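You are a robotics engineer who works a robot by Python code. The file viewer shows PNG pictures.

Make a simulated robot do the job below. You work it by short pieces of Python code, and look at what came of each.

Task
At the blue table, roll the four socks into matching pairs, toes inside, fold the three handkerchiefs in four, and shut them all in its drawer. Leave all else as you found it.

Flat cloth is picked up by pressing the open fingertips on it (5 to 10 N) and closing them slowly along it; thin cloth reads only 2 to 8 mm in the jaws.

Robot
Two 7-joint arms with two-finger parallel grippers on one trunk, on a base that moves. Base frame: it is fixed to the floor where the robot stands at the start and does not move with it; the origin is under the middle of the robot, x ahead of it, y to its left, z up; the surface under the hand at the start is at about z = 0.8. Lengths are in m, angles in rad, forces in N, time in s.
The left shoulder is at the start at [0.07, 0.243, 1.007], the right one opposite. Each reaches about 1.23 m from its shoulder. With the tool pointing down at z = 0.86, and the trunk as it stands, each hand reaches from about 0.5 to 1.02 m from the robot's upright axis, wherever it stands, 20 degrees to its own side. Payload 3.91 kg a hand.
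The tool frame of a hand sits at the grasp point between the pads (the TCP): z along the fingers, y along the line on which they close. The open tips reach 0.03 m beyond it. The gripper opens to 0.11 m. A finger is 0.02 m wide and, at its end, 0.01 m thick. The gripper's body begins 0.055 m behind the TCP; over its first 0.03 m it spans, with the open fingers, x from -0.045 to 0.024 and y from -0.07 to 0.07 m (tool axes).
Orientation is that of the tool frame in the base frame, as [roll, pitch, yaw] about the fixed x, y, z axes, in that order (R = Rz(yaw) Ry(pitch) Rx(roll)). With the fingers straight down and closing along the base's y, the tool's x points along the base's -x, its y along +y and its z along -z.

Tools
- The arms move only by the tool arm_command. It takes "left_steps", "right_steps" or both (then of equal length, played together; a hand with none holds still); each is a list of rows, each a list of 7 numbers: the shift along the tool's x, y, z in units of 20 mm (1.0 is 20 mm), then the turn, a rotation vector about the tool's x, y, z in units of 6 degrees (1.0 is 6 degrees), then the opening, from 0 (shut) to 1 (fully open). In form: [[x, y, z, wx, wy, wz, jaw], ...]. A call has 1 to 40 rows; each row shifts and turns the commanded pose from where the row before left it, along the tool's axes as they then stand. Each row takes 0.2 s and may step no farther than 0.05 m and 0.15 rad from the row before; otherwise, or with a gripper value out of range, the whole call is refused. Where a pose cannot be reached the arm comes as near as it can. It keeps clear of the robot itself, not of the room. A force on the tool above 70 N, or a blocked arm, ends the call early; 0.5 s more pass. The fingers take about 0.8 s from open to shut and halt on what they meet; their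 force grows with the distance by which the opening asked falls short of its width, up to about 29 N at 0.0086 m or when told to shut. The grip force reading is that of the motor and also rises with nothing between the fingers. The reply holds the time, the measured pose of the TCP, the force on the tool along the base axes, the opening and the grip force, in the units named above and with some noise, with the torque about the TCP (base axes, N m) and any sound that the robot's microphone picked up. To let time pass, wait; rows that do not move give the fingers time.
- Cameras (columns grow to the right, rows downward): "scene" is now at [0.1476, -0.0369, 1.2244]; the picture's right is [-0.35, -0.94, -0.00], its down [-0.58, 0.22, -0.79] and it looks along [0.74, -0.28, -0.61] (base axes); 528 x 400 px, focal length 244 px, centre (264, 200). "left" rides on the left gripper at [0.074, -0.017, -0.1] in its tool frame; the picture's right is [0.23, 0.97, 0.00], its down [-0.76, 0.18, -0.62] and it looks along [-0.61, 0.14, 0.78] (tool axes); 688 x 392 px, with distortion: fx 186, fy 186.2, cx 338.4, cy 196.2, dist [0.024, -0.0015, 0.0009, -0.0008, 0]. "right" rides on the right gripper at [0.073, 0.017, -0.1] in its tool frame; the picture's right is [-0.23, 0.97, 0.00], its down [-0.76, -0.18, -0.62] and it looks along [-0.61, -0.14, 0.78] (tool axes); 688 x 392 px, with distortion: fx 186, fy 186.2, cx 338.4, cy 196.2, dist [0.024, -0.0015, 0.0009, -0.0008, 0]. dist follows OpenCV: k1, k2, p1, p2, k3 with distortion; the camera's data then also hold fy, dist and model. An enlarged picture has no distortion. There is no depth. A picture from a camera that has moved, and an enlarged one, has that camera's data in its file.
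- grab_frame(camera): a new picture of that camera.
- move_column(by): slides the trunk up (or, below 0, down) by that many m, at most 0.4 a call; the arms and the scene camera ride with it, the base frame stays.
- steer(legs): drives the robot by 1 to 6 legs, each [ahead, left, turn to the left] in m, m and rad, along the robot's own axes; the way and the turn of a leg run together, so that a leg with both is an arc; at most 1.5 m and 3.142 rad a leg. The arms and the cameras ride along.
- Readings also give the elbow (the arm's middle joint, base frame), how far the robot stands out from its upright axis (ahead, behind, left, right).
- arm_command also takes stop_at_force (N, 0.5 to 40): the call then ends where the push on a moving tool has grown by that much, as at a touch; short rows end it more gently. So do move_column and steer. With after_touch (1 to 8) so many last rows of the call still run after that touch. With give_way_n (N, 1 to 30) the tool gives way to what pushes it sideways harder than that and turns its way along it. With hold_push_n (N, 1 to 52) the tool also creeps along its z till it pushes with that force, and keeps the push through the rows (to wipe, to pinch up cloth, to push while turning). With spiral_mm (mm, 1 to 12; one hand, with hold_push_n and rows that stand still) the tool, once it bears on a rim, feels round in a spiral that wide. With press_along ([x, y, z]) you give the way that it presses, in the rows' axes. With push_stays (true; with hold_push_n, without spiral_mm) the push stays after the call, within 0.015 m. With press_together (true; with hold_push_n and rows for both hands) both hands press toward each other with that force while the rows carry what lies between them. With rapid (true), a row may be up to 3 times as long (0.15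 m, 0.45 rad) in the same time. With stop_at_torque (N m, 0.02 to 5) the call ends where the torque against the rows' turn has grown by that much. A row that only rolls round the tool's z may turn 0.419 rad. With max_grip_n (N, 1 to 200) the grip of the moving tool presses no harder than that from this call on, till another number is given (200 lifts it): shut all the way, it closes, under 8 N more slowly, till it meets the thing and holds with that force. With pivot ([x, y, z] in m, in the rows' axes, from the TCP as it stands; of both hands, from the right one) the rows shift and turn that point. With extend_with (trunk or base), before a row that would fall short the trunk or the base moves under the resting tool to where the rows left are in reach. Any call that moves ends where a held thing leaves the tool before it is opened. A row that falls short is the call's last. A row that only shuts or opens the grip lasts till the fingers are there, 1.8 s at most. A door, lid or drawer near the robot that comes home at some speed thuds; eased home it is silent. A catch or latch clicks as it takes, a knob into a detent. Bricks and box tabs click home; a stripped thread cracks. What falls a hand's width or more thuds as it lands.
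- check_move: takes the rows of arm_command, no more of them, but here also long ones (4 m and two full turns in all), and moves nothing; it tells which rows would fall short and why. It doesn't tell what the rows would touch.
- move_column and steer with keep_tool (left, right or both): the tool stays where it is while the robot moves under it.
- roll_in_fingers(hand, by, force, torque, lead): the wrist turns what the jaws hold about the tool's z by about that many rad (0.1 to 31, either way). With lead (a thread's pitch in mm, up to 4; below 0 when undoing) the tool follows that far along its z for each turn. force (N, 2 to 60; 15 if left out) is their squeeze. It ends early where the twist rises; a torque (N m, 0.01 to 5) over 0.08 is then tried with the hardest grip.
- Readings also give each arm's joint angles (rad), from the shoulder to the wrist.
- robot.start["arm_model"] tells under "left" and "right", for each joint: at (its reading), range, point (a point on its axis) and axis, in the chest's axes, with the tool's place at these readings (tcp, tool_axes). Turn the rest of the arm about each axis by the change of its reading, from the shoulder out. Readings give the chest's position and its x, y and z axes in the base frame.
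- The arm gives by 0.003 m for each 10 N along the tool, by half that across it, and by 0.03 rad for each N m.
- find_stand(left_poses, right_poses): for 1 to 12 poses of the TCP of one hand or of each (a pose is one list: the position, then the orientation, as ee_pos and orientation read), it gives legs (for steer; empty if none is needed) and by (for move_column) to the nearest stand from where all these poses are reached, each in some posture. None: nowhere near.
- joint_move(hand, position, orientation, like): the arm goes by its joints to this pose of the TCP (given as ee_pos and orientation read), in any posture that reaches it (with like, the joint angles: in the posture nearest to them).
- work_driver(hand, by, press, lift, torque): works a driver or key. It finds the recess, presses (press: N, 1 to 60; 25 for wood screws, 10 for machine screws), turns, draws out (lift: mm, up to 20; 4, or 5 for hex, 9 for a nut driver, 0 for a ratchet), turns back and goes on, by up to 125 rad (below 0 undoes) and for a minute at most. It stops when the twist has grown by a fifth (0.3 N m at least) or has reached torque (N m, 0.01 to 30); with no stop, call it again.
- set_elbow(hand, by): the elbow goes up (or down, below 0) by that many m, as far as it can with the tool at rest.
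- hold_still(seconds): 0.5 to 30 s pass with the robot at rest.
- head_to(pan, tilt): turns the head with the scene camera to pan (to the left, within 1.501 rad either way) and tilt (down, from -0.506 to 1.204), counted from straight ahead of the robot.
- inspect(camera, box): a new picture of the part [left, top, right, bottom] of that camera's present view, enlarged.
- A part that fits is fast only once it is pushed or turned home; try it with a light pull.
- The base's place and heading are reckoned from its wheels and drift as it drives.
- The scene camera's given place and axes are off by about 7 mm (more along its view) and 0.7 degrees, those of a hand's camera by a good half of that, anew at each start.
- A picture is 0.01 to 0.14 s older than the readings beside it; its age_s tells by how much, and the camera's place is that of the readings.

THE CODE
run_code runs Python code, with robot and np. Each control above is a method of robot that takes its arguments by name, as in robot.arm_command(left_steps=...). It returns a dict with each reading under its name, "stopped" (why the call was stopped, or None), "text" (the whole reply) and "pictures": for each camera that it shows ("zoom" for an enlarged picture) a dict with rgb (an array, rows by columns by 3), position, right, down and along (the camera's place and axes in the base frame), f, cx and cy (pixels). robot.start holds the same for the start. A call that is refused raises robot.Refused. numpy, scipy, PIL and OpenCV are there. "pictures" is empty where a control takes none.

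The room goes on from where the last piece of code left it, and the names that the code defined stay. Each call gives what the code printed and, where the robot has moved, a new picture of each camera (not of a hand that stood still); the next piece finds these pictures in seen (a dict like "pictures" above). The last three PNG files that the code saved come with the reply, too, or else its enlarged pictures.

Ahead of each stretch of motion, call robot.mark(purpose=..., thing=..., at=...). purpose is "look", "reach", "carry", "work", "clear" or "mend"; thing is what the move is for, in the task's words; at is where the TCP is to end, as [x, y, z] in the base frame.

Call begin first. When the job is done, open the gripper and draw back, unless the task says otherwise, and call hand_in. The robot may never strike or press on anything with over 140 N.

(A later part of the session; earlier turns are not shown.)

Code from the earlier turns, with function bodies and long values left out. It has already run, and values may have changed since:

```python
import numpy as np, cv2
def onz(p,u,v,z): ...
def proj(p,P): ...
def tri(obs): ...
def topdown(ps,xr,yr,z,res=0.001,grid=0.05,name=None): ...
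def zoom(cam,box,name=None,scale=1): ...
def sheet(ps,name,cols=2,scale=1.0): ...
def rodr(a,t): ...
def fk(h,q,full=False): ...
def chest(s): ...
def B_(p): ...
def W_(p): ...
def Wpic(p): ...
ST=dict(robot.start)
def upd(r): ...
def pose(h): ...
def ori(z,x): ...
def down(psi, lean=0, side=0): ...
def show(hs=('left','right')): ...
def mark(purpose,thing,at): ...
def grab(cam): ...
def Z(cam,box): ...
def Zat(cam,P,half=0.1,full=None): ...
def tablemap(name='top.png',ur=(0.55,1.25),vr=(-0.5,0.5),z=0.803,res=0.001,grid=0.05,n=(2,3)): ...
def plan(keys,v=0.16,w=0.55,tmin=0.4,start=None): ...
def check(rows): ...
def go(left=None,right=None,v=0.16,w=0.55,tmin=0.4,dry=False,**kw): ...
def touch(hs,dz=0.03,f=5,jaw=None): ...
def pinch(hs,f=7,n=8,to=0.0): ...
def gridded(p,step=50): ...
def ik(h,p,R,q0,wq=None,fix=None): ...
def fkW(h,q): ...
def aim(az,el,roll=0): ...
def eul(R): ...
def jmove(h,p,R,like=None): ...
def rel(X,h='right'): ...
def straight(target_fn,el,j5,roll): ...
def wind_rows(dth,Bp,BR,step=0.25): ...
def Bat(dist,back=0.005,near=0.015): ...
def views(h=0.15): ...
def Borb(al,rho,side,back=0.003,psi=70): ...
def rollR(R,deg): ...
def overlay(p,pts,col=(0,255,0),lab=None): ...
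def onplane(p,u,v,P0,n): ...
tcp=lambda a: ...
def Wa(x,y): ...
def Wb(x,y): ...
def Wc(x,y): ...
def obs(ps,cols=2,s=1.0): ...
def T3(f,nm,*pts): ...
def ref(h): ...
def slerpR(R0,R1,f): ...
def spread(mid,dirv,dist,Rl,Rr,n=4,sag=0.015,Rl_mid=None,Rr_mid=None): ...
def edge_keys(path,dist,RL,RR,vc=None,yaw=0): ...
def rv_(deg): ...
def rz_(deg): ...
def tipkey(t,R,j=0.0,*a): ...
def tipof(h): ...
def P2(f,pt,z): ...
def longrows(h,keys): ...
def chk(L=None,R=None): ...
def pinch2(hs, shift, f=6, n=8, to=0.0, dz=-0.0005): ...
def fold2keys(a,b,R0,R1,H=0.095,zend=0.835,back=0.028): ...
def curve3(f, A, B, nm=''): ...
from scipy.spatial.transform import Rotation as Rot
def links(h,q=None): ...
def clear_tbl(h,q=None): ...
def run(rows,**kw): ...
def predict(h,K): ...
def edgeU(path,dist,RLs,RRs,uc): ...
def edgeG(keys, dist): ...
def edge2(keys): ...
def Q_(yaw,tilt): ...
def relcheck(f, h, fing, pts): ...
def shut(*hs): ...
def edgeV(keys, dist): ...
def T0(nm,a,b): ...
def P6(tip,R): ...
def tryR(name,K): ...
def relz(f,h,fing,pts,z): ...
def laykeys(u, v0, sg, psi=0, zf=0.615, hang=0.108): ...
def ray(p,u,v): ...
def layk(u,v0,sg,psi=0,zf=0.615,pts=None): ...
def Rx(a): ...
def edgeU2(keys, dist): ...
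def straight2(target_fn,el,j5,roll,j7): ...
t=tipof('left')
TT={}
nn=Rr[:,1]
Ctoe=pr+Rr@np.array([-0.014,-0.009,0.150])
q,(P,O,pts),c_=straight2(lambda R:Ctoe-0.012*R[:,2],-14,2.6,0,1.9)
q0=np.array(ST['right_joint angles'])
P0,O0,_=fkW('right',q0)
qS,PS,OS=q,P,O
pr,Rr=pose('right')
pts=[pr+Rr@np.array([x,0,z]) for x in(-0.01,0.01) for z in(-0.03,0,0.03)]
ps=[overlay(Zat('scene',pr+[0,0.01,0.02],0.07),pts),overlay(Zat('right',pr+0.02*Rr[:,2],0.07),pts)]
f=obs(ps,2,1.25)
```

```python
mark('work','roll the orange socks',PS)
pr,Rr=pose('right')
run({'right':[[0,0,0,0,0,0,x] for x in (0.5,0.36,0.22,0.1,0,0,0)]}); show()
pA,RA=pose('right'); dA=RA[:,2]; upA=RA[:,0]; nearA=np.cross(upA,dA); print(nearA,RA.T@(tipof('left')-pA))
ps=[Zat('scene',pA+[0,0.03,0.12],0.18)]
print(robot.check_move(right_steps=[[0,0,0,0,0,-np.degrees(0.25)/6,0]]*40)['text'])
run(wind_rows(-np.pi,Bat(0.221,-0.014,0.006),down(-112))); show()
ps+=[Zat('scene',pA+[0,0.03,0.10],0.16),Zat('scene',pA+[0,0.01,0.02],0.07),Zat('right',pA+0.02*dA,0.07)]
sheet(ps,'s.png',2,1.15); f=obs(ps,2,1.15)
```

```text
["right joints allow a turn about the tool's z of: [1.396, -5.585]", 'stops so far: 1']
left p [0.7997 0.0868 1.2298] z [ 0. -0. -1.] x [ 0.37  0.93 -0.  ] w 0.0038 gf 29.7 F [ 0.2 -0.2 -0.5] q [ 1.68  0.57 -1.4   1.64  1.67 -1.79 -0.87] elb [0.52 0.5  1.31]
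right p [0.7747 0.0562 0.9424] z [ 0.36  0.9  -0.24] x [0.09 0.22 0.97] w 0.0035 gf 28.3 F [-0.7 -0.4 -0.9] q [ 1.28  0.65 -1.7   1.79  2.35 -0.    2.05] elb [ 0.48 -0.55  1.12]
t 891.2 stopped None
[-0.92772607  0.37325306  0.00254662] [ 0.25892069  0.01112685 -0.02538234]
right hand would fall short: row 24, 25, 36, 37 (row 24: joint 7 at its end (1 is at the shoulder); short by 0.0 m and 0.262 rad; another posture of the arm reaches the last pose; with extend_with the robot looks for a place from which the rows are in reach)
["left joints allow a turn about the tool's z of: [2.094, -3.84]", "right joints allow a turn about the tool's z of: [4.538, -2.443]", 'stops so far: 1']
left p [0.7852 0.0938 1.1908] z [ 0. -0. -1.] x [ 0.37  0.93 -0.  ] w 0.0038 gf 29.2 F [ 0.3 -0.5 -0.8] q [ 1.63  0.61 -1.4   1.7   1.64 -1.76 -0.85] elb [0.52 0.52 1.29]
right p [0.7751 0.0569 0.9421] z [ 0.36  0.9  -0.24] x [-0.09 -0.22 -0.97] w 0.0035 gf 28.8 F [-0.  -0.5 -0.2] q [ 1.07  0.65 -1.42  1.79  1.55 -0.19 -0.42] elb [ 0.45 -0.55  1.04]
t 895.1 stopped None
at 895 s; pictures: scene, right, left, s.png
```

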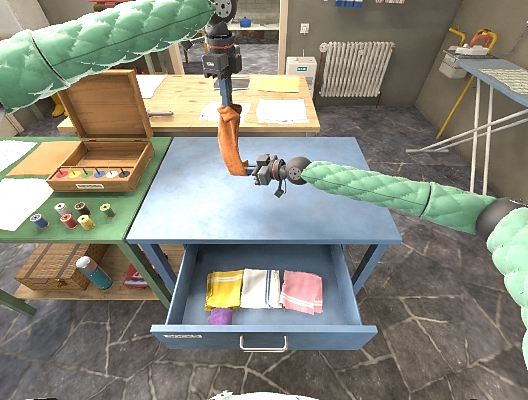

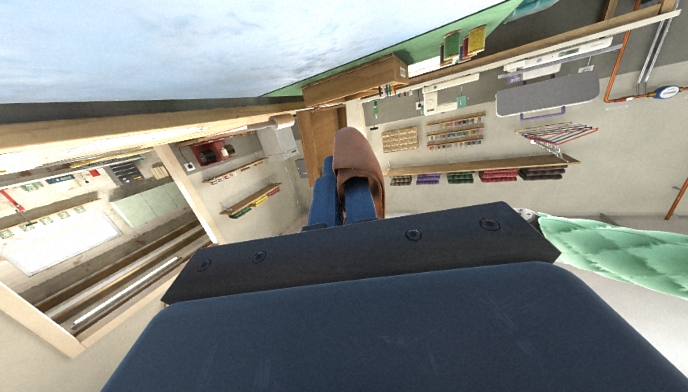

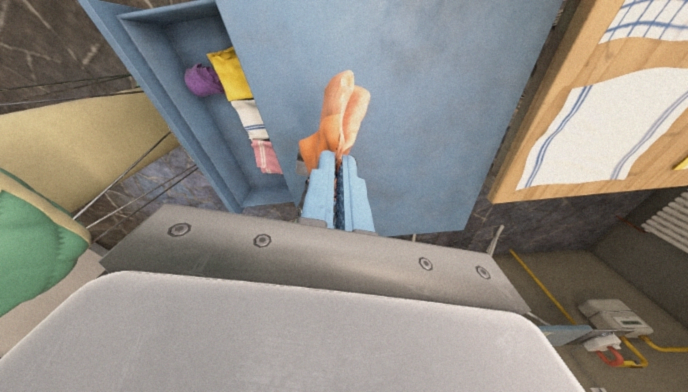

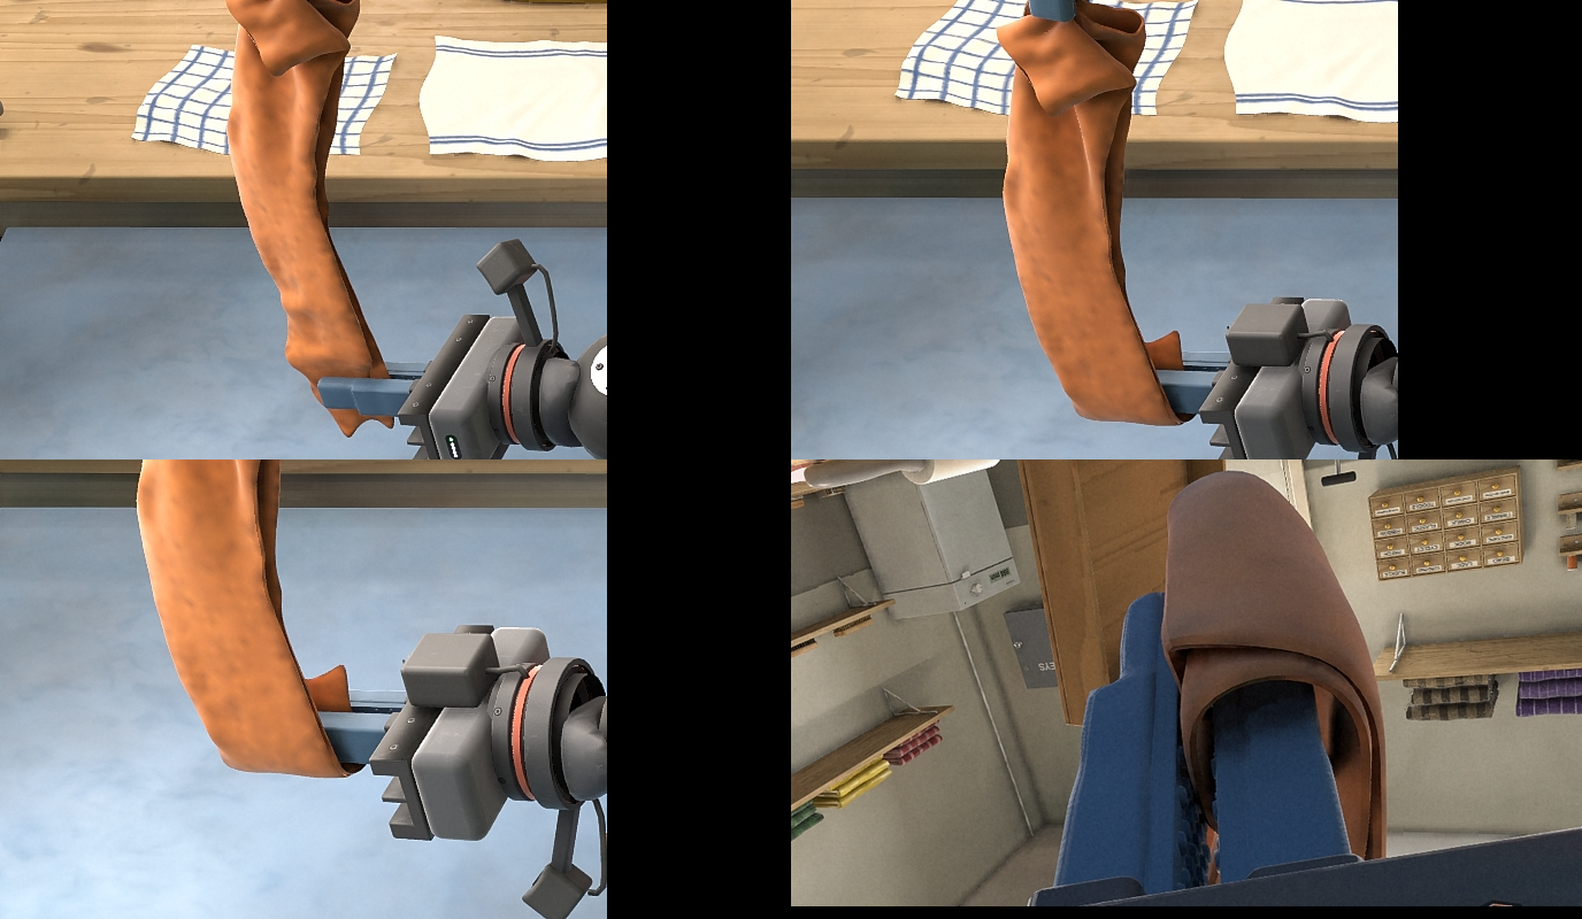

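```python
def relA(X): return np.round([(X-pA)@upA,(X-pA)@nearA,(X-pA)@dA],3)
P0=pA+0.018*nearA
for nm,pt in dict(botL=(222,765),botR=(345,777),midL=(175,660),midR=(298,660),hiL=(140,500),hiR=(258,500)).items():
    print(nm,relA(onplane(*f(pt)[0],P0,nearA)))
for nm,pt in dict(heelL=(1003,190),heelR=(1105,190),cuffL=(1012,70),cuffR=(1145,25),flapR=(1137,80),flapB=(1048,112),flapL=(997,32),ltip=(1055,18)).items():
    print(nm,relA(onplane(*f(pt)[0],pA+0.012*nearA,nearA)))
print('tail',relA(onplane(*f((342,666))[0],pA,nearA)))
print('left tips',relA(tipof('left')))
```

```text
botL [-0.015  0.018  0.056]
botR [-0.018  0.018 -0.014]
midL [0.047 0.018 0.059]
midR [ 0.049  0.018 -0.01 ]
hiL [0.132 0.018 0.044]
hiR [ 0.13   0.018 -0.016]
heelL [0.129 0.012 0.051]
heelR [ 0.128  0.012 -0.012]
cuffL [0.194 0.012 0.019]
cuffR [ 0.211  0.012 -0.063]
flapR [ 0.185  0.012 -0.05 ]
flapB [0.171 0.012 0.006]
flapL [0.213 0.012 0.019]
ltip [ 0.217  0.012 -0.016]
tail [ 0.034  0.    -0.02 ]
left tips [ 0.221  0.005 -0.015]
at 895 s; pictures: none, as the robot has not moved
```

```python
def wind_to(deg,dist,back,near,j5,el=-14,dry=True):
    # right hand straight-wrist pose with total roll -deg, left tips at (dist,near,back) in the winding frame
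    Bt=tipof('left')
    def tf(R):
        R0=rollR(R,deg); up=R0[:,0]; d=R0[:,2]; nr=np.cross(up,d)
        return Bt-dist*up-back*d-near*nr
    q,(P,O,pts),c_=straight2(tf,el,j5,-deg,4.4-np.radians(deg)-j5)
    q0=np.array(ST['right_joint angles']); P0,O0,_=fkW('right',q0)
    dev=[np.linalg.norm(fkW('right',q0+(q-q0)*s)[0]-(P0+(P-P0)*s)) for s in np.linspace(0,1,9)]
    print('q',np.round(q,2),'P',np.round(P,4),'az',round(np.degrees(np.arctan2(O[1,2],O[0,2])),1),'dev',np.round(max(dev),4),'cost',c_)
    return q,P,O
def setA(deg):
    global pA,RA,dA,upA,nearA
    pA,R=pose('right'); RA=rollR(R,deg); dA=RA[:,2]; upA=RA[:,0]; nearA=np.cross(upA,dA)
q,P,O=wind_to(300,0.195,-0.006,0.010,1.5)
assert -2.95<q[6]<-2.3
mark('work','roll the orange socks',P)
jmove('right',P,O,q); show(); setA(300); print(relA(tipof('left')))
ps=[Zat('scene',pA+[0,0.03,0.09],0.15),Zat('right',pA+0.02*dA,0.08),Zat('scene',pA+[0,0.01,0.02],0.07),Zat('left',pA+0.02*dA,0.09)]
sheet(ps,'s.png',2,1.15); f=obs(ps,2,1.15)
```

```text
q [ 1.34  0.66 -1.72  1.81  1.5   0.   -2.28] P [0.779  0.0517 0.9701] az 67.9 dev 0.0051 cost 1.5865848354515943e-11
Traceback (most recent call last):
  File "code328", line 16, in <module>
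    assert -2.95<q[6]<-2.3
           ^^^^^^^^^^^^^^^
AssertionError
at 895 s; pictures: none, as the robot has not moved
```

```python
mark('work','roll the orange socks',P)
jmove('right',P,O,q); show(); setA(300); print(relA(tipof('left')))
ps=[Zat('scene',pA+[0,0.03,0.09],0.15),Zat('right',pA+0.02*dA,0.08),Zat('scene',pA+[0,0.01,0.02],0.07),Zat('left',pA+0.02*dA,0.09)]
sheet(ps,'s.png',2,1.15); f=obs(ps,2,1.15)
```

```text
['stops so far: 1']
left p [0.7853 0.0939 1.1904] z [ 0. -0. -1.] x [ 0.37  0.93 -0.  ] w 0.0038 gf 29.8 F [-0.2 -0.4 -1.5] q [ 1.63  0.61 -1.4   1.7   1.64 -1.75 -0.84] elb [0.52 0.52 1.29]
right p [0.7796 0.0517 0.9705] z [ 0.36  0.9  -0.24] x [ 0.85 -0.21  0.48] w 0.0035 gf 28.7 F [-0.4 -0.   0.8] q [ 1.41  0.65 -1.81  1.8   1.34  0.05 -2.08] elb [ 0.49 -0.55  1.18]
t 899.5 stopped None
[ 0.194  0.011 -0.006]
at 900 s; pictures: scene, right, s.png
```

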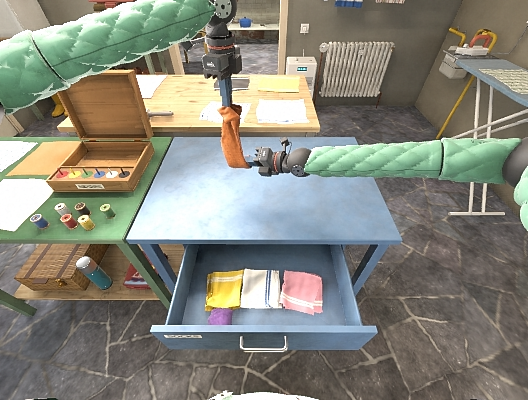

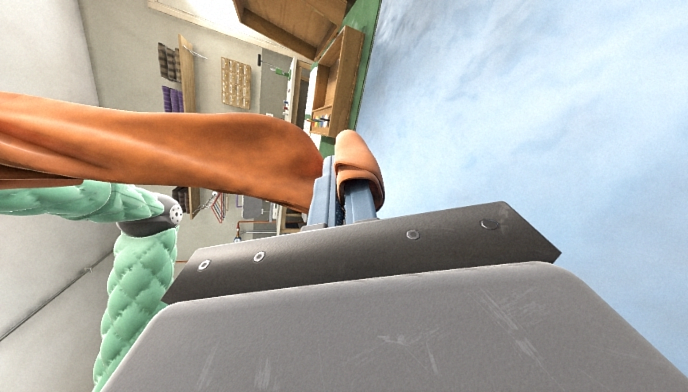

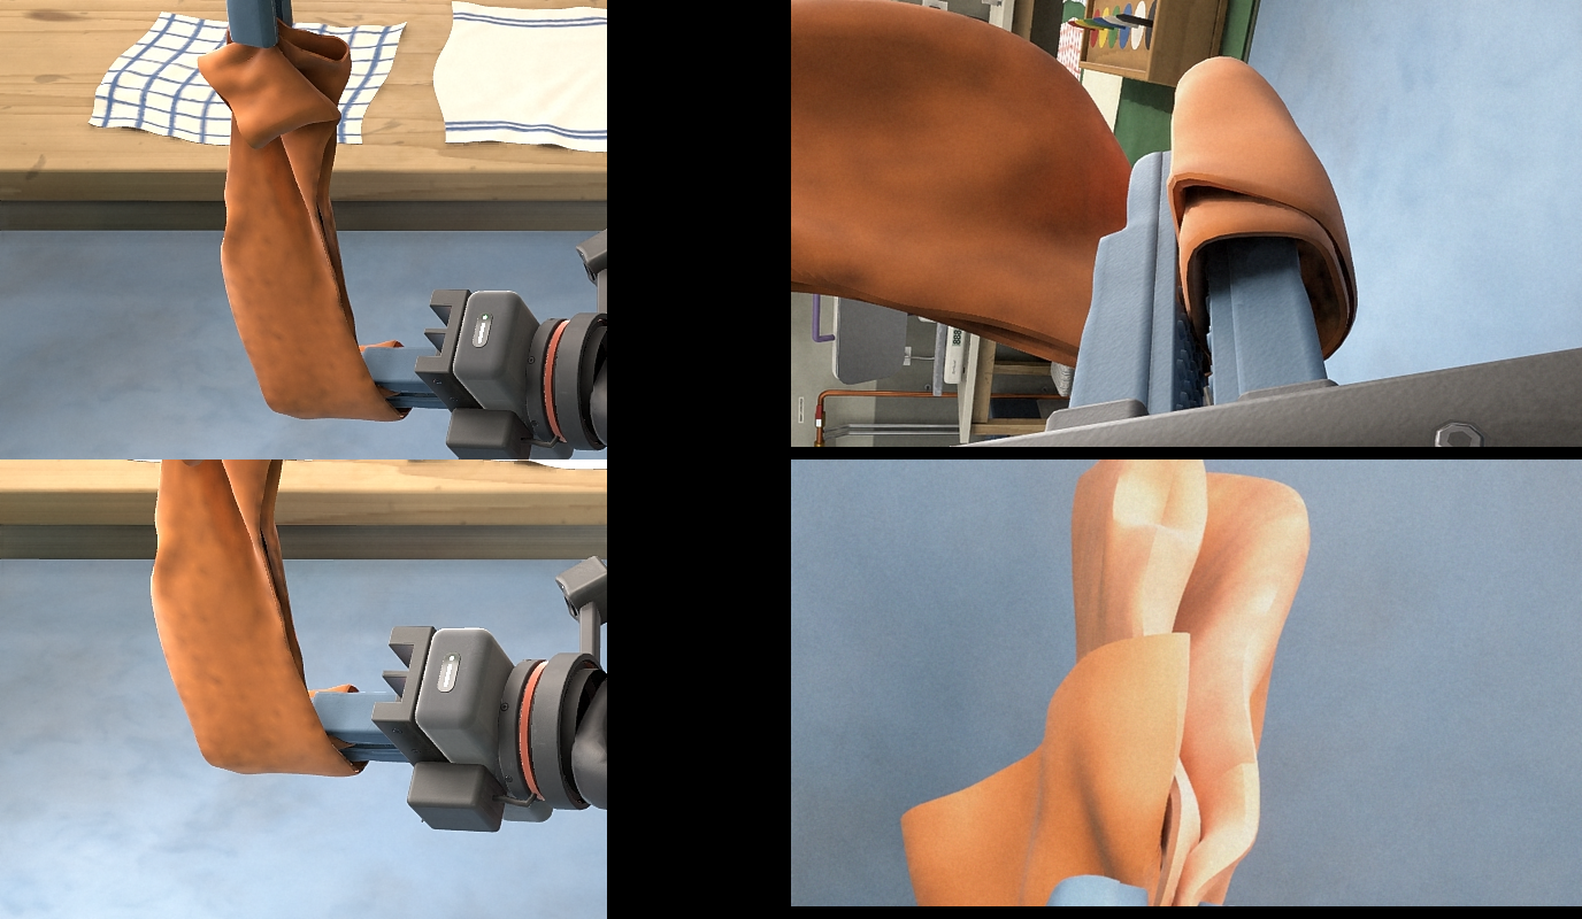

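```python
q,P,O=wind_to(450,0.139,0.014,0.014,-2.3)
jmove('right',P,O,q); show(); setA(450); print(relA(tipof('left')))
ps=[Zat('scene',pA+[0,0.03,0.06],0.12),Zat('right',pA+0.02*dA,0.08),grab('right'),Zat('left',pA+0.02*dA,0.09)]
sheet(ps,'s.png',2,1.1); f=obs(ps,2,1.1)
```

```text
q [ 1.47  0.68 -1.78  1.85 -2.3   0.   -1.01] P [0.7808 0.0448 1.0289] az 68.2 dev 0.0076 cost 2.7926902979005212e-11
Traceback (most recent call last):
  File "code330", line 2, in <module>
    jmove('right',P,O,q); show(); setA(450); print(relA(tipof('left')))
    ~~~~~^^^^^^^^^^^^^^^
  File "code20", line 4, in jmove
    r=upd(robot.joint_move(hand=h,position=[float(x) for x in B_(p)],orientation=eul(R),**kw)); LOG.append(r['text'])
          ~~~~~~~~~~~~~~~~^^^^^^^^^^^^^^^^^^^^^^^^^^^^^^^^^^^^^^^^^^^^^^^^^^^^^^^^^^^^^^^^^^^
Refused: it found no way there; nothing moved
at 900 s; pictures: scene
```

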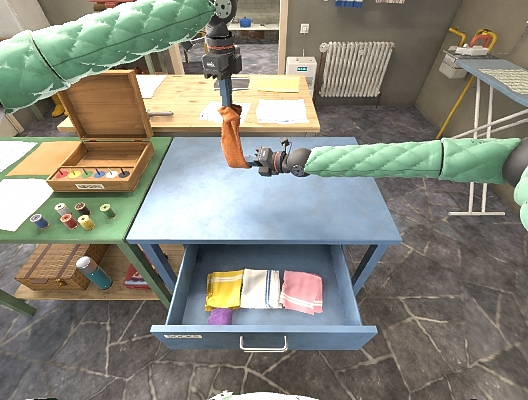

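```python
print(robot.check_move(right_steps=[[0,0,0,0,0,-np.degrees(0.2)/6,0]]*25)['text'])
done=False
for j5 in (-1.6,-1.0,-0.6):
    q,P,O=wind_to(450,0.139,0.014,0.014,j5)
    try:
        jmove('right',P,O,q); done=True; break
    except robot.Refused as e: print(j5,e)
if done:
    show(); setA(450); print(relA(tipof('left')))
    ps=[Zat('scene',pA+[0,0.03,0.06],0.12),Zat('right',pA+0.02*dA,0.08),grab('right'),Zat('left',pA+0.02*dA,0.09)]
    sheet(ps,'s.png',2,1.1); f=obs(ps,2,1.1)
```

```text
right hand would fall short: row 19, 20 (row 19: joint 7 at its end (1 is at the shoulder); short by 0.001 m and 0.122 rad; another posture of the arm reaches the last pose; with extend_with the robot looks for a place from which the rows are in reach)
q [ 1.47  0.68 -1.78  1.85 -1.6   0.   -1.71] P [0.7808 0.0448 1.0289] az 68.2 dev 0.0064 cost 2.792626170220536e-11
-1.6 it found no way there; nothing moved
q [ 1.47  0.68 -1.78  1.85 -1.    0.   -2.31] P [0.7808 0.0448 1.0289] az 68.2 dev 0.0051 cost 2.792567805078288e-11
['stops so far: 1']
left p [0.7852 0.0936 1.1906] z [-0. -0. -1.] x [ 0.37  0.93 -0.  ] w 0.0038 gf 28.8 F [-0.6 -1.  -1.9] q [ 1.63  0.61 -1.4   1.7   1.64 -1.75 -0.84] elb [0.52 0.52 1.29]
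right p [0.7809 0.0443 1.0297] z [ 0.36  0.9  -0.24] x [-0.93  0.37  0.  ] w 0.0035 gf 28.9 F [-0.2  0.3  0.5] q [ 1.48  0.68 -1.79  1.85 -0.92 -0.   -2.37] elb [ 0.49 -0.56  1.21]
t 906.6 stopped None
[0.138 0.015 0.014]
at 907 s; pictures: scene, right, s.png
```

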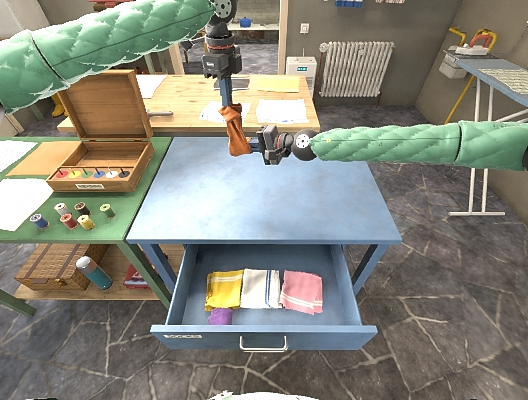

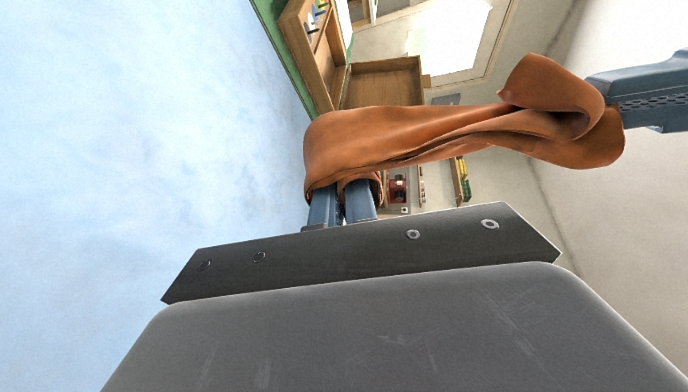

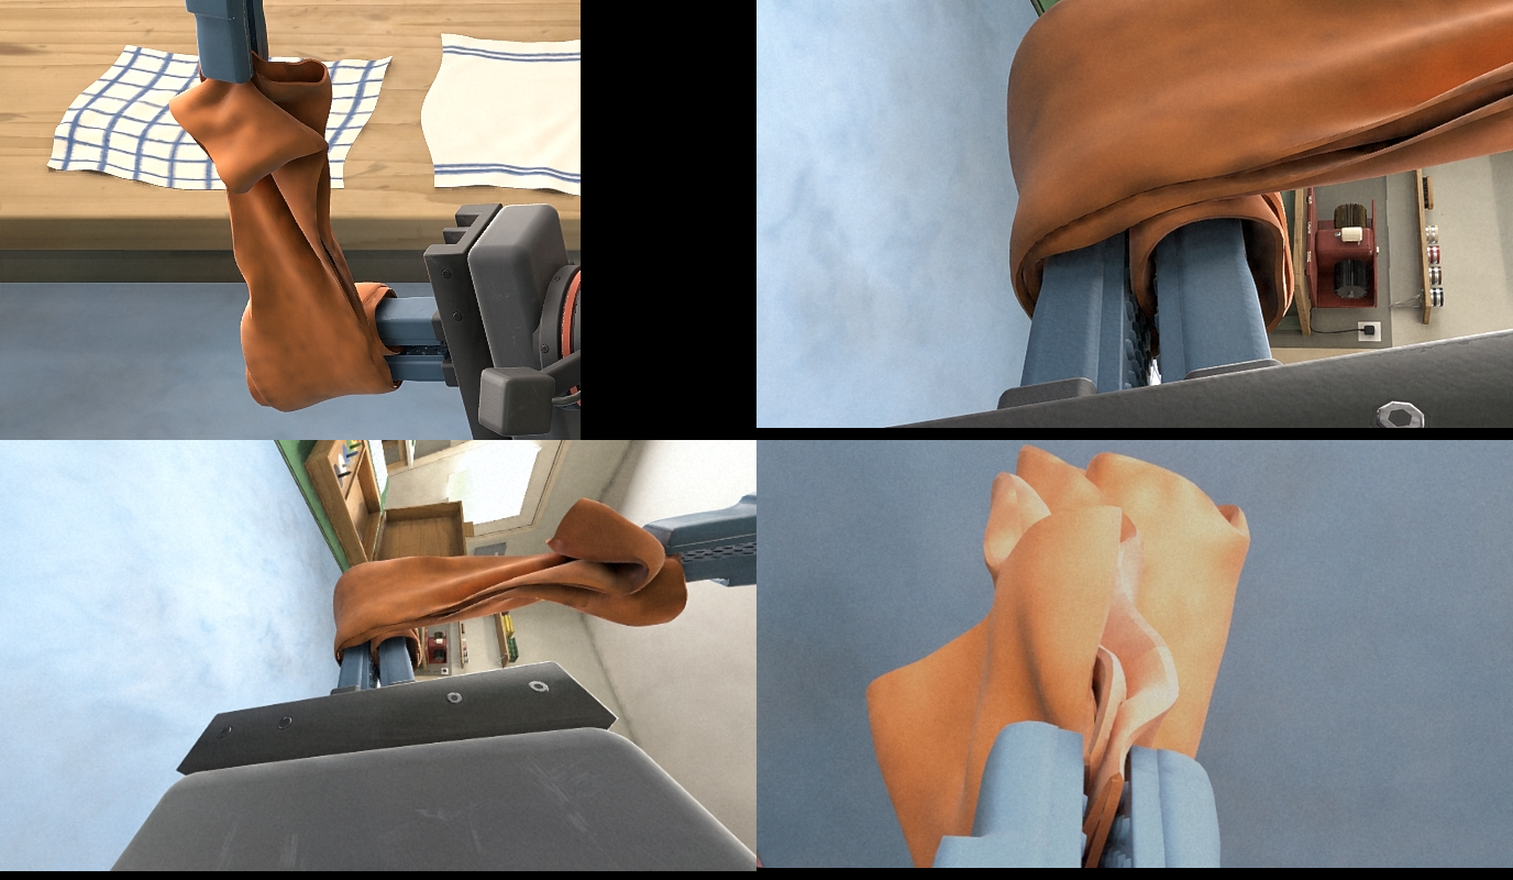

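```python
farA=-nearA
def Lk(up,far,back,side,jaw=0.0,secs=None,psi=-112,lean=0):
    R=down(psi,lean,side); tp=pA+up*upA+far*farA+back*dA
    return tipkey(tp,R,jaw,secs) if secs else tipkey(tp,R,jaw)
K=[Lk(0.127,0.035,0.018,6,0,0.6),Lk(0.092,0.078,0.022,13,0,0.6),Lk(0.042,0.098,0.025,20,0,0.6),Lk(-0.012,0.088,0.026,22,0,0.7)]
predict('left',K); print(go(left=K,dry=True)['text'])
cn=np.array([0.024,-0.013]); cf=np.array([0.024,0.013])
for up,far in ((0.138,-0.015),(0.127,0.035),(0.092,0.078),(0.042,0.098),(-0.012,0.088)):
    p_=np.array([up,far]); L=0.024+np.linalg.norm(p_-cn) if up>0.024 else 0.024+0.026+np.linalg.norm(p_-cf)
    print(up,far,round(L,4))
```

```text
left [ 1.63  0.5  -1.43  1.5   1.66 -1.82 -0.93] [0.55 0.47 1.29] (0.491, 0.49)
left [ 1.61  0.39 -1.47  1.29  1.68 -1.88 -1.02] [0.57 0.41 1.28] (0.477, 0.477)
left [ 1.56  0.3  -1.51  1.14  1.69 -1.93 -1.08] [0.59 0.36 1.25] (0.453, 0.454)
left [ 1.51  0.29 -1.53  1.15  1.68 -1.9  -1.06] [0.59 0.36 1.23] (0.424, 0.424)
13 rows; every row is in reach
every row is in reach
0.138 -0.015 0.138
0.127 0.035 0.1376
0.092 0.078 0.1376
0.042 0.098 0.1364
-0.012 0.088 0.1332
at 907 s; pictures: scene
```

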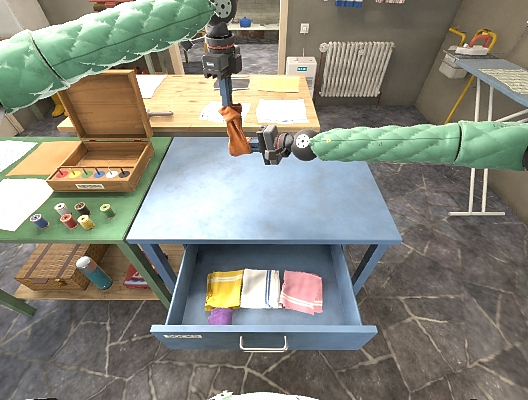

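```python
K=[Lk(0.126,0.035,0.018,6,0,0.6),Lk(0.090,0.076,0.022,13,0,0.6),Lk(0.041,0.094,0.025,20,0,0.6),Lk(-0.012,0.084,0.026,22,0,0.7)]
mark('work','roll the orange socks',K[-1][0])
go(left=K); show()
ps=[Zat('scene',pA+[0.02,0.02,0.02],0.09),grab('right'),Z('left',[200,20,460,220])]
sheet(ps,'s.png',2,1.1); f=obs(ps,2,1.1)
```

```text
["left joints allow a turn about the tool's z of: [1.92, -4.189]", 'stops so far: 1']
left p [0.877  0.0297 1.0402] z [-0.35  0.15 -0.93] x [0.38 0.93 0.01] w 0.0042 gf 29.2 F [-2.2 -0.1  2. ] q [ 1.6   0.3  -1.67  1.17  1.8  -1.83 -1.07] elb [0.58 0.36 1.26]
right p [0.7815 0.0436 1.0285] z [ 0.36  0.9  -0.25] x [-0.93  0.37  0.  ] w 0.0035 gf 29.2 F [ 1.9 -0.9 -2.6] q [ 1.5   0.68 -1.8   1.86 -0.92 -0.01 -2.37] elb [ 0.49 -0.56  1.21]
t 909.7 stopped None
at 910 s; pictures: scene, left, s.png
```

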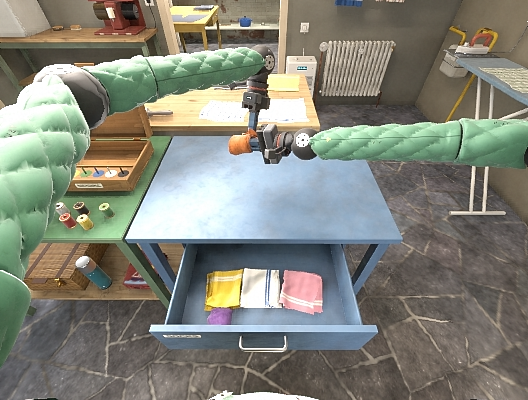

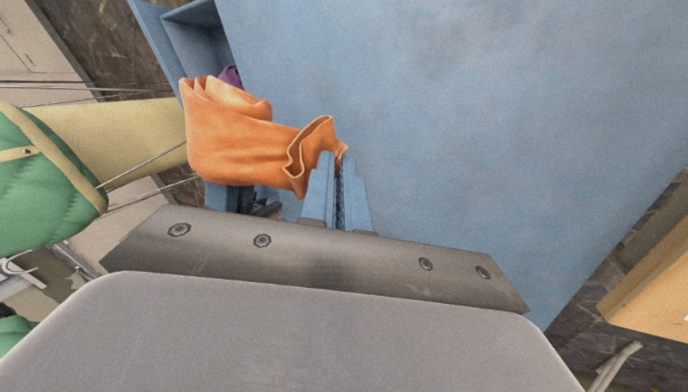

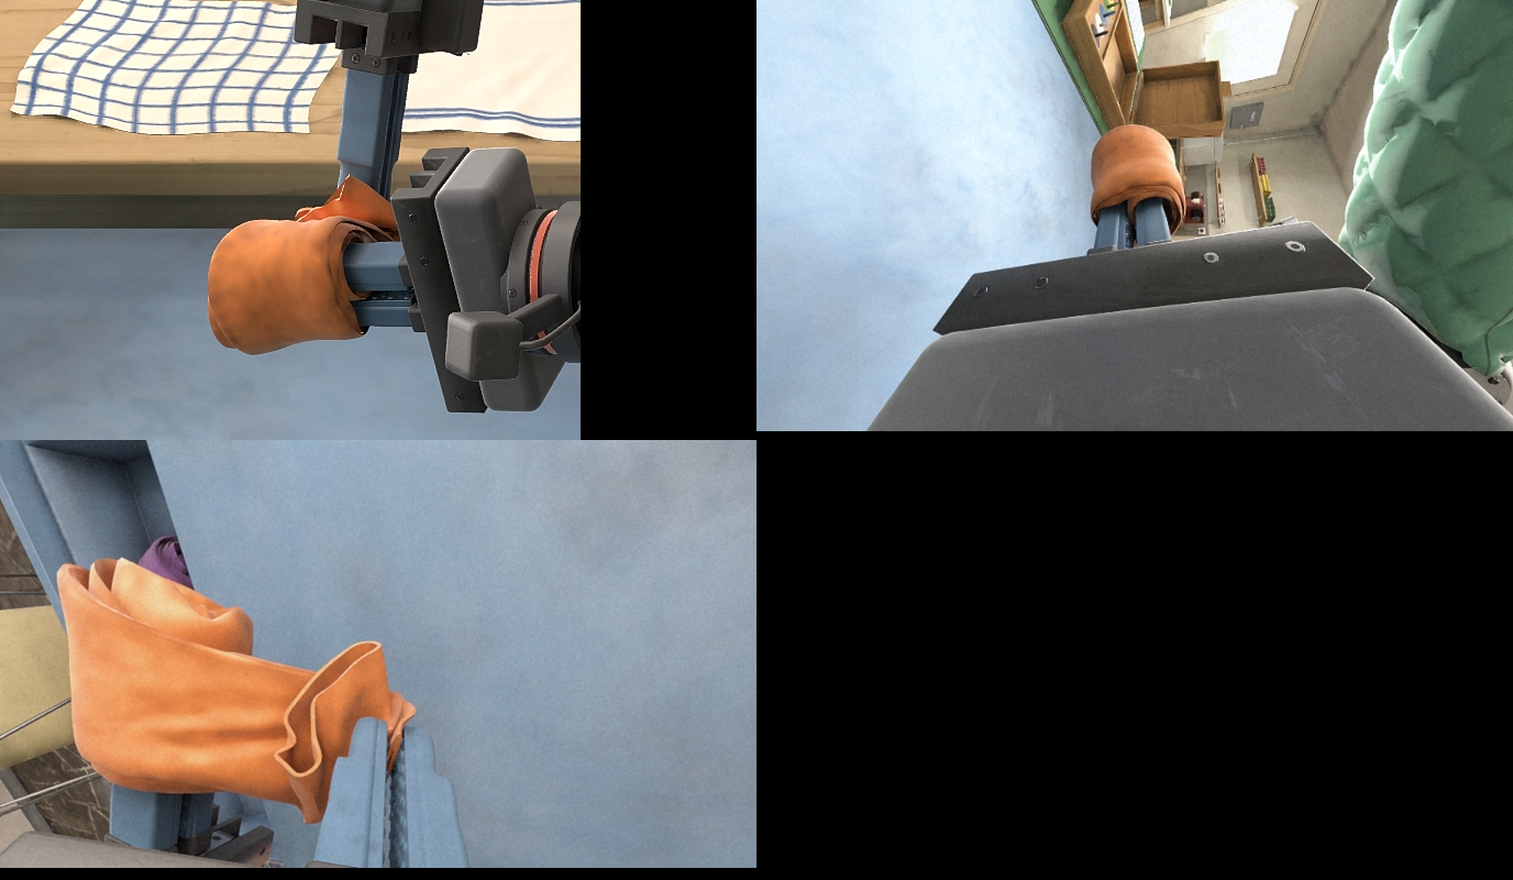

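```python
K=[Lk(-0.02,0.076,0.034,22,0,0.5),Lk(-0.02,0.08,0.034,22,0.03,0.7),Lk(0.02,0.10,0.04,16,0.05,0.6),Lk(0.075,0.055,0.05,8,0.085,0.9,lean=-8)]
predict('left',K)
mark('clear','cuffs of the orange socks',K[-1][0])
go(left=K); show()
ps=[Zat('scene',pA+[0.02,0.02,0.0],0.09),Zat('right',pA+0.02*dA,0.09),Zat('left',pA+0.02*dA-0.02*upA,0.1)]
sheet(ps,'s.png',2,1.1); f=obs(ps,2,1.1)
```

```text
left [ 1.59  0.32 -1.67  1.2   1.8  -1.82 -1.06] [0.58 0.37 1.26] (0.414, 0.414)
left [ 1.59  0.31 -1.67  1.18  1.79 -1.82 -1.07] [0.59 0.37 1.26] (0.414, 0.414)
left [ 1.63  0.33 -1.65  1.19  1.76 -1.77 -1.09] [0.58 0.38 1.28] (0.459, 0.459)
left [ 1.71  0.46 -1.67  1.44  1.65 -1.74 -0.96] [0.56 0.44 1.32] (0.514, 0.514)
["left joints allow a turn about the tool's z of: [1.92, -4.014]", 'stops so far: 1']
left p [0.8596 0.0814 1.1192] z [-0.08  0.18 -0.98] x [0.37 0.92 0.14] w 0.085 gf 0.1 F [ 0.3 -0.4 -0.2] q [ 1.71  0.46 -1.67  1.44  1.66 -1.73 -0.96] elb [0.55 0.44 1.32]
right p [0.781  0.044  1.0292] z [ 0.36  0.9  -0.24] x [-0.93  0.37  0.  ] w 0.0035 gf 29.5 F [-0.3 -0.5 -0.9] q [ 1.49  0.68 -1.8   1.86 -0.92 -0.   -2.37] elb [ 0.49 -0.56  1.21]
t 913.7 stopped None
at 914 s; pictures: scene, left, s.png
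```

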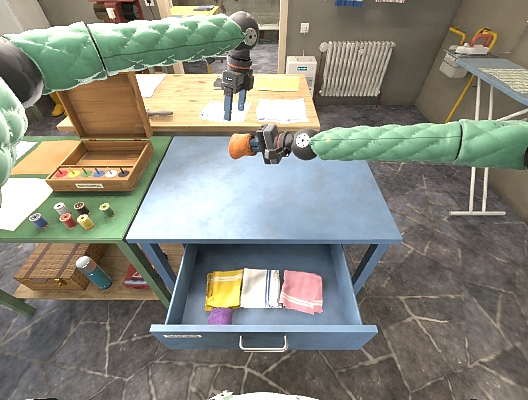

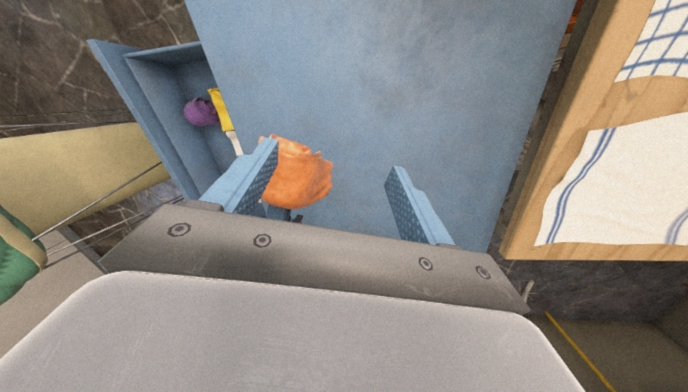

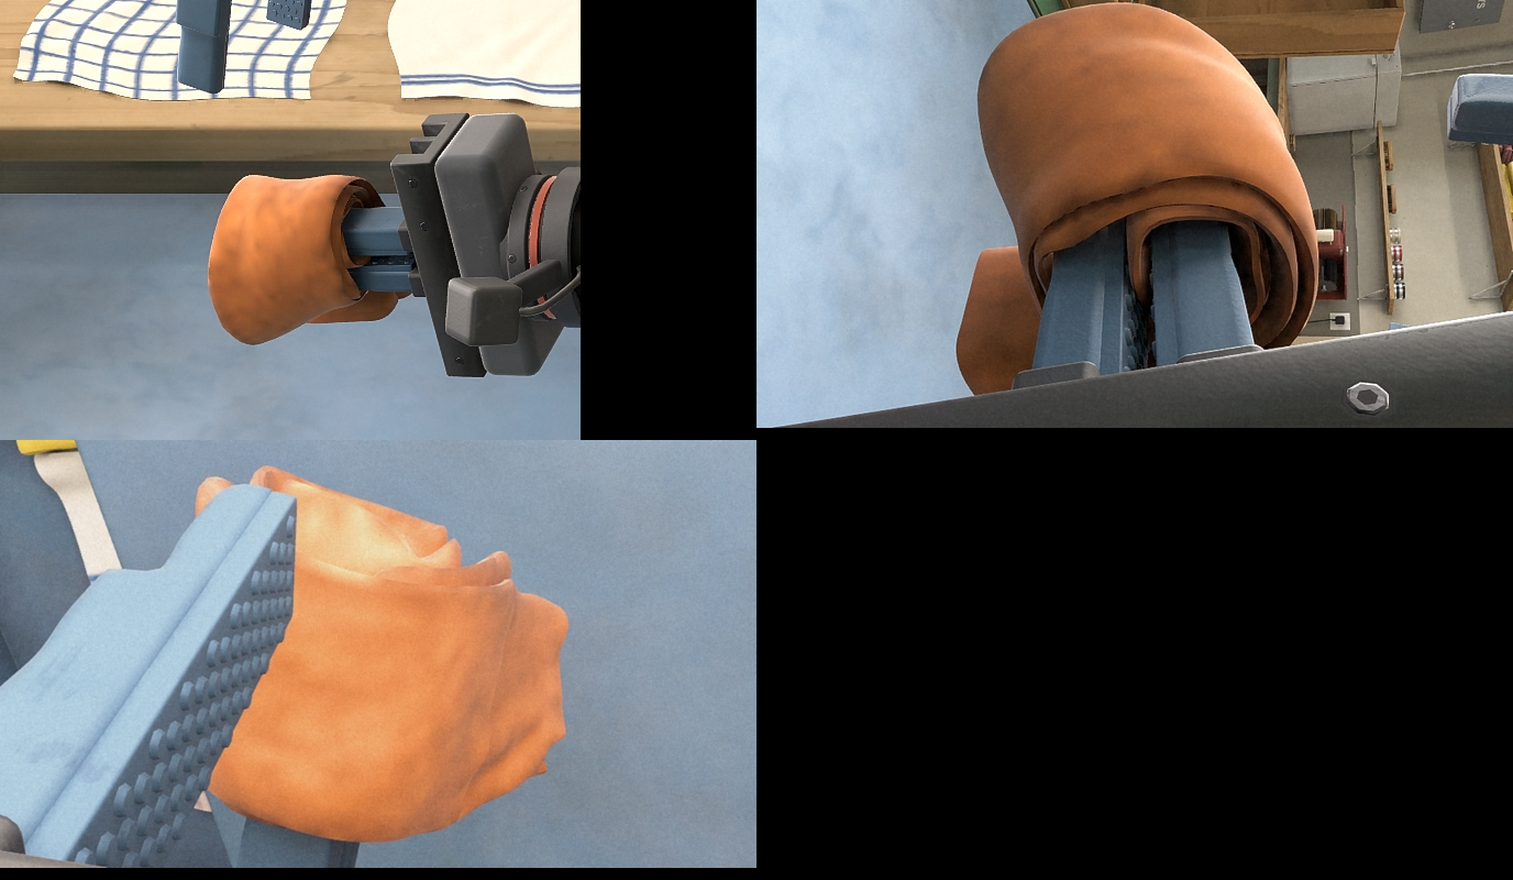

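```python
for far in (0.022,0.032):
    for nm,pt in dict(a=(307,323),b=(388,320),c=(397,297),d=(410,295)).items():
        print(far,nm,relA(onplane(*f(pt)[0],pA+far*farA,nearA)))
for nm,pts in dict(corner=[(390,318),(958,362)],corner2=[(390,318),(545,770)],c3=[(410,295),(545,770)]).items():
    X=T3(f,nm,*pts); print(relA(X))
for pt in ((566,625),(563,735),(545,770)):
    print(pt,[relA(onplane(*f(pt)[0],pA+far*farA,nearA)) for far in (0.03,0.04)])
```

```text
0.022 a [-0.058 -0.022  0.043]
0.022 b [-0.056 -0.022 -0.005]
0.022 c [-0.042 -0.022 -0.014]
0.022 d [-0.041 -0.022 -0.021]
0.032 a [-0.065 -0.032  0.05 ]
0.032 b [-0.062 -0.032  0.001]
0.032 c [-0.049 -0.032 -0.008]
0.032 d [-0.048 -0.032 -0.015]
corner [0.7688 0.0174 0.999 ] [2. 2.]
[-0.037  0.001 -0.021]
corner2 [0.8151 0.0104 0.9687] [9.6 9.6]
[-0.064 -0.044 -0.003]
c3 [0.8185 0.0064 0.976 ] [2.2 2.2]
[-0.057 -0.049 -0.007]
(566, 625) [array([-0.468, -0.03 , -0.015]), array([-0.202, -0.04 ,  0.018])]
(563, 735) [array([-2.185, -0.03 , -0.511]), array([-1.262, -0.04 , -0.288])]
(545, 770) [array([-1.073, -0.03 , -0.299]), array([-0.576, -0.04 , -0.157])]
at 914 s; pictures: none, as the robot has not moved
```

```python
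pr,Rr=pose('right'); q0=np.array(ST['right_joint angles'])
Rn=rollR(Rr,-102); done=False
for j5 in (-2.4,-2.2):
    qn=q0.copy(); qn[5]=0; qn[4]=j5; qn[6]=q0[4]+q0[6]-np.radians(102)-j5
    P,O,_=fkW('right',qn); print(np.round(qn,2),np.round(P-pr,4),np.round(Rot.from_matrix(O.T@Rn).as_rotvec(),3))
    mark('work','roll the orange socks',pr)
    try:
        jmove('right',pr,Rn,qn); done=True; break
    except robot.Refused as e: print(j5,e)
show()
tipR=pA+0.03*dA
pts=[tipR+dA*k+nearA*n for k in(-0.03,0,0.025) for n in(-0.03,0,0.03)]
ps=[overlay(Zat('scene',pA+[0.02,0.02,0.0],0.09),pts),Zat('right',pA+0.02*dA,0.09),overlay(Zat('left',pA+0.02*dA,0.1),pts)]
sheet(ps,'s.png',2,1.1); f=obs(ps,2,1.1)
```

```text
[ 1.49  0.68 -1.8   1.86 -2.4   0.   -2.67] [-0.0011  0.0002  0.0004] [ 0.006 -0.005  0.003]
['stops so far: 1']
left p [0.8597 0.0812 1.1188] z [-0.08  0.18 -0.98] x [0.37 0.92 0.14] w 0.085 gf 0.0 F [ 0.3 -0.1 -0.3] q [ 1.71  0.46 -1.67  1.44  1.66 -1.74 -0.96] elb [0.55 0.44 1.32]
right p [0.7814 0.0442 1.0295] z [ 0.36  0.9  -0.24] x [ 0.1  -0.3  -0.95] w 0.0037 gf 29.6 F [-0.4 -0.9 -1. ] q [ 1.48  0.69 -1.78  1.86 -2.24  0.01 -2.84] elb [ 0.49 -0.56  1.2 ]
t 917.6 stopped None
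at 918 s; pictures: scene, right, s.png
```

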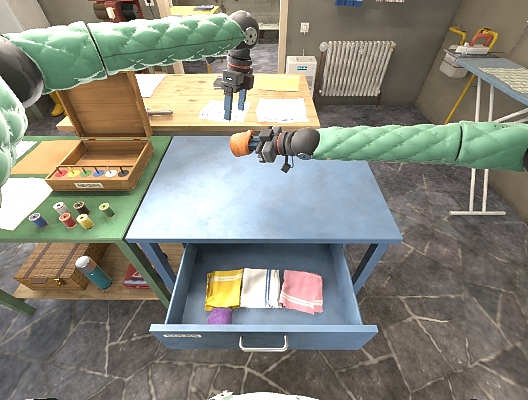

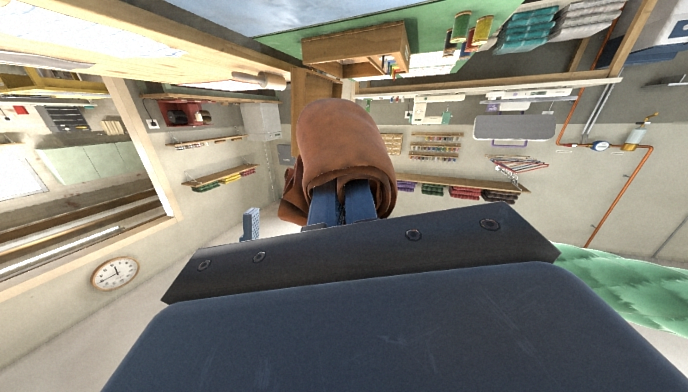

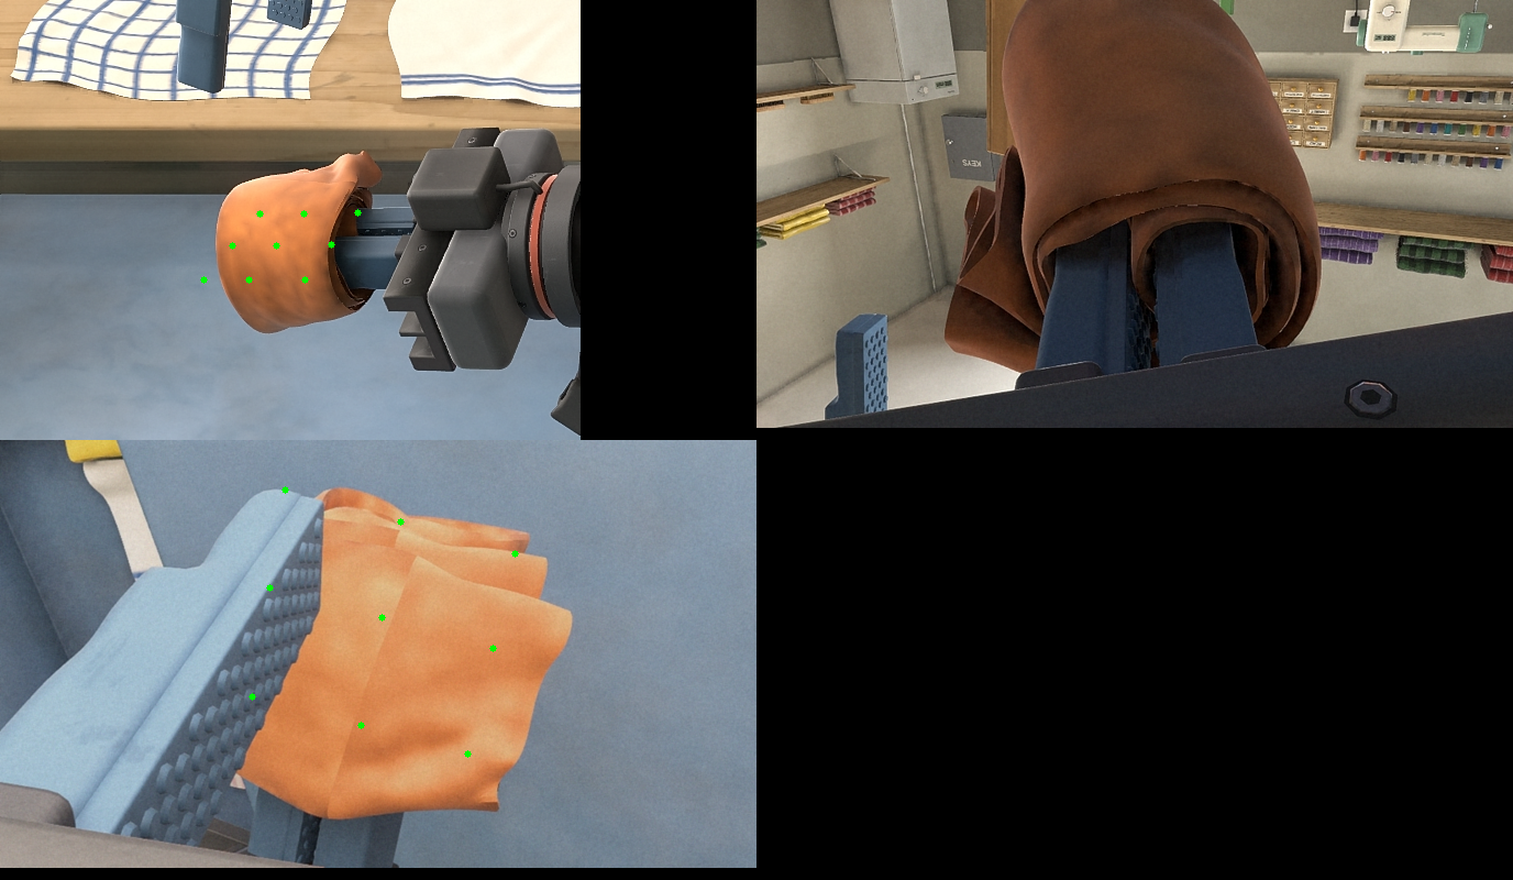

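```python
for nm,pts in dict(cuffNear=[(362,152),(497,808),(946,345)],cuffNear2=[(497,808),(946,345)],cuffFar=[(571,615),(968,190)],innerFar=[(547,560),(1010,148)],edgeTop=[(347,190),(327,818)],endFar=[(528,535),(1003,70)],endNear=[(217,245),(335,488)]).items():
    X=T3(f,nm,*pts); print('    ',relA(X))
for nm,pt in dict(bot=(268,332),botR=(365,305),left=(217,245)).items():
    print(nm,[relA(onplane(*f(pt)[0],pA+n*nearA,nearA)) for n in (0.0,0.015)])
```

```text
cuffNear [0.8227 0.0302 1.0524] [1.1 1.7 2. ]
     [ 0.023 -0.044 -0.003]
cuffNear2 [0.8192 0.026  1.0471] [0.1 0.1]
     [ 0.016 -0.042 -0.007]
cuffFar [0.8419 0.0684 1.0255] [0.5 0.5]
     [ 0.007 -0.048  0.045]
innerFar [0.8356 0.0806 1.0158] [1.1 1.1]
     [-0.    -0.037  0.056]
edgeTop [0.7801 0.0349 1.0598] [1. 1.]
     [ 0.027 -0.003 -0.016]
endFar [0.8303 0.0803 0.9945] [2.6 2.6]
     [-0.021 -0.032  0.059]
endNear [0.7897 0.1022 1.0235] [2.9 2.9]
     [0.008 0.013 0.057]
bot [array([-0.049,  0.   ,  0.052]), array([-0.039,  0.015,  0.041])]
botR [array([-0.033, -0.   , -0.008]), array([-0.023,  0.015, -0.018])]
left [array([0.   , 0.   , 0.064]), array([0.009, 0.015, 0.052])]
at 918 s; pictures: none, as the robot has not moved
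```

```python
zg=0.0435
K=[Lk(0.055,0.002,zg,2,0.086,0.9,lean=10),Lk(0.03,-0.003,zg,0,0.080,0.5,lean=14),Lk(-0.026,-0.006,zg,0,0.074,1.0,lean=14)]
predict('left',K)
mark('reach','orange sock roll',K[-1][0])
go(left=K); show(['left'])
ps=[Zat('scene',pA+[0.02,0.02,0.0],0.09),Zat('right',pA+0.03*dA,0.11),Z('left',[215,40,485,240])]
sheet(ps,'s.png',2,1.1); f=obs(ps,2,1.1)
```

```text
left [ 1.62  0.64 -1.55  1.63  1.76 -1.54 -0.95] [0.52 0.53 1.27] (0.476, 0.477)
left [ 1.57  0.67 -1.54  1.66  1.76 -1.46 -0.96] [0.51 0.55 1.25] (0.454, 0.456)
left [ 1.52  0.66 -1.57  1.68  1.71 -1.4  -0.95] [0.51 0.54 1.23] (0.415, 0.415)
["left joints allow a turn about the tool's z of: [1.92, -4.014]", 'stops so far: 1']
left p [0.7909 0.087  1.0228] z [-0.09 -0.22 -0.97] x [ 0.37  0.9  -0.24] w 0.0739 gf 0.1 F [ 0.3 -0.6  0. ] q [ 1.51  0.65 -1.56  1.68  1.71 -1.41 -0.95] elb [0.51 0.54 1.23]
t 920.8 stopped None
at 922 s; pictures: scene, left, s.png
```

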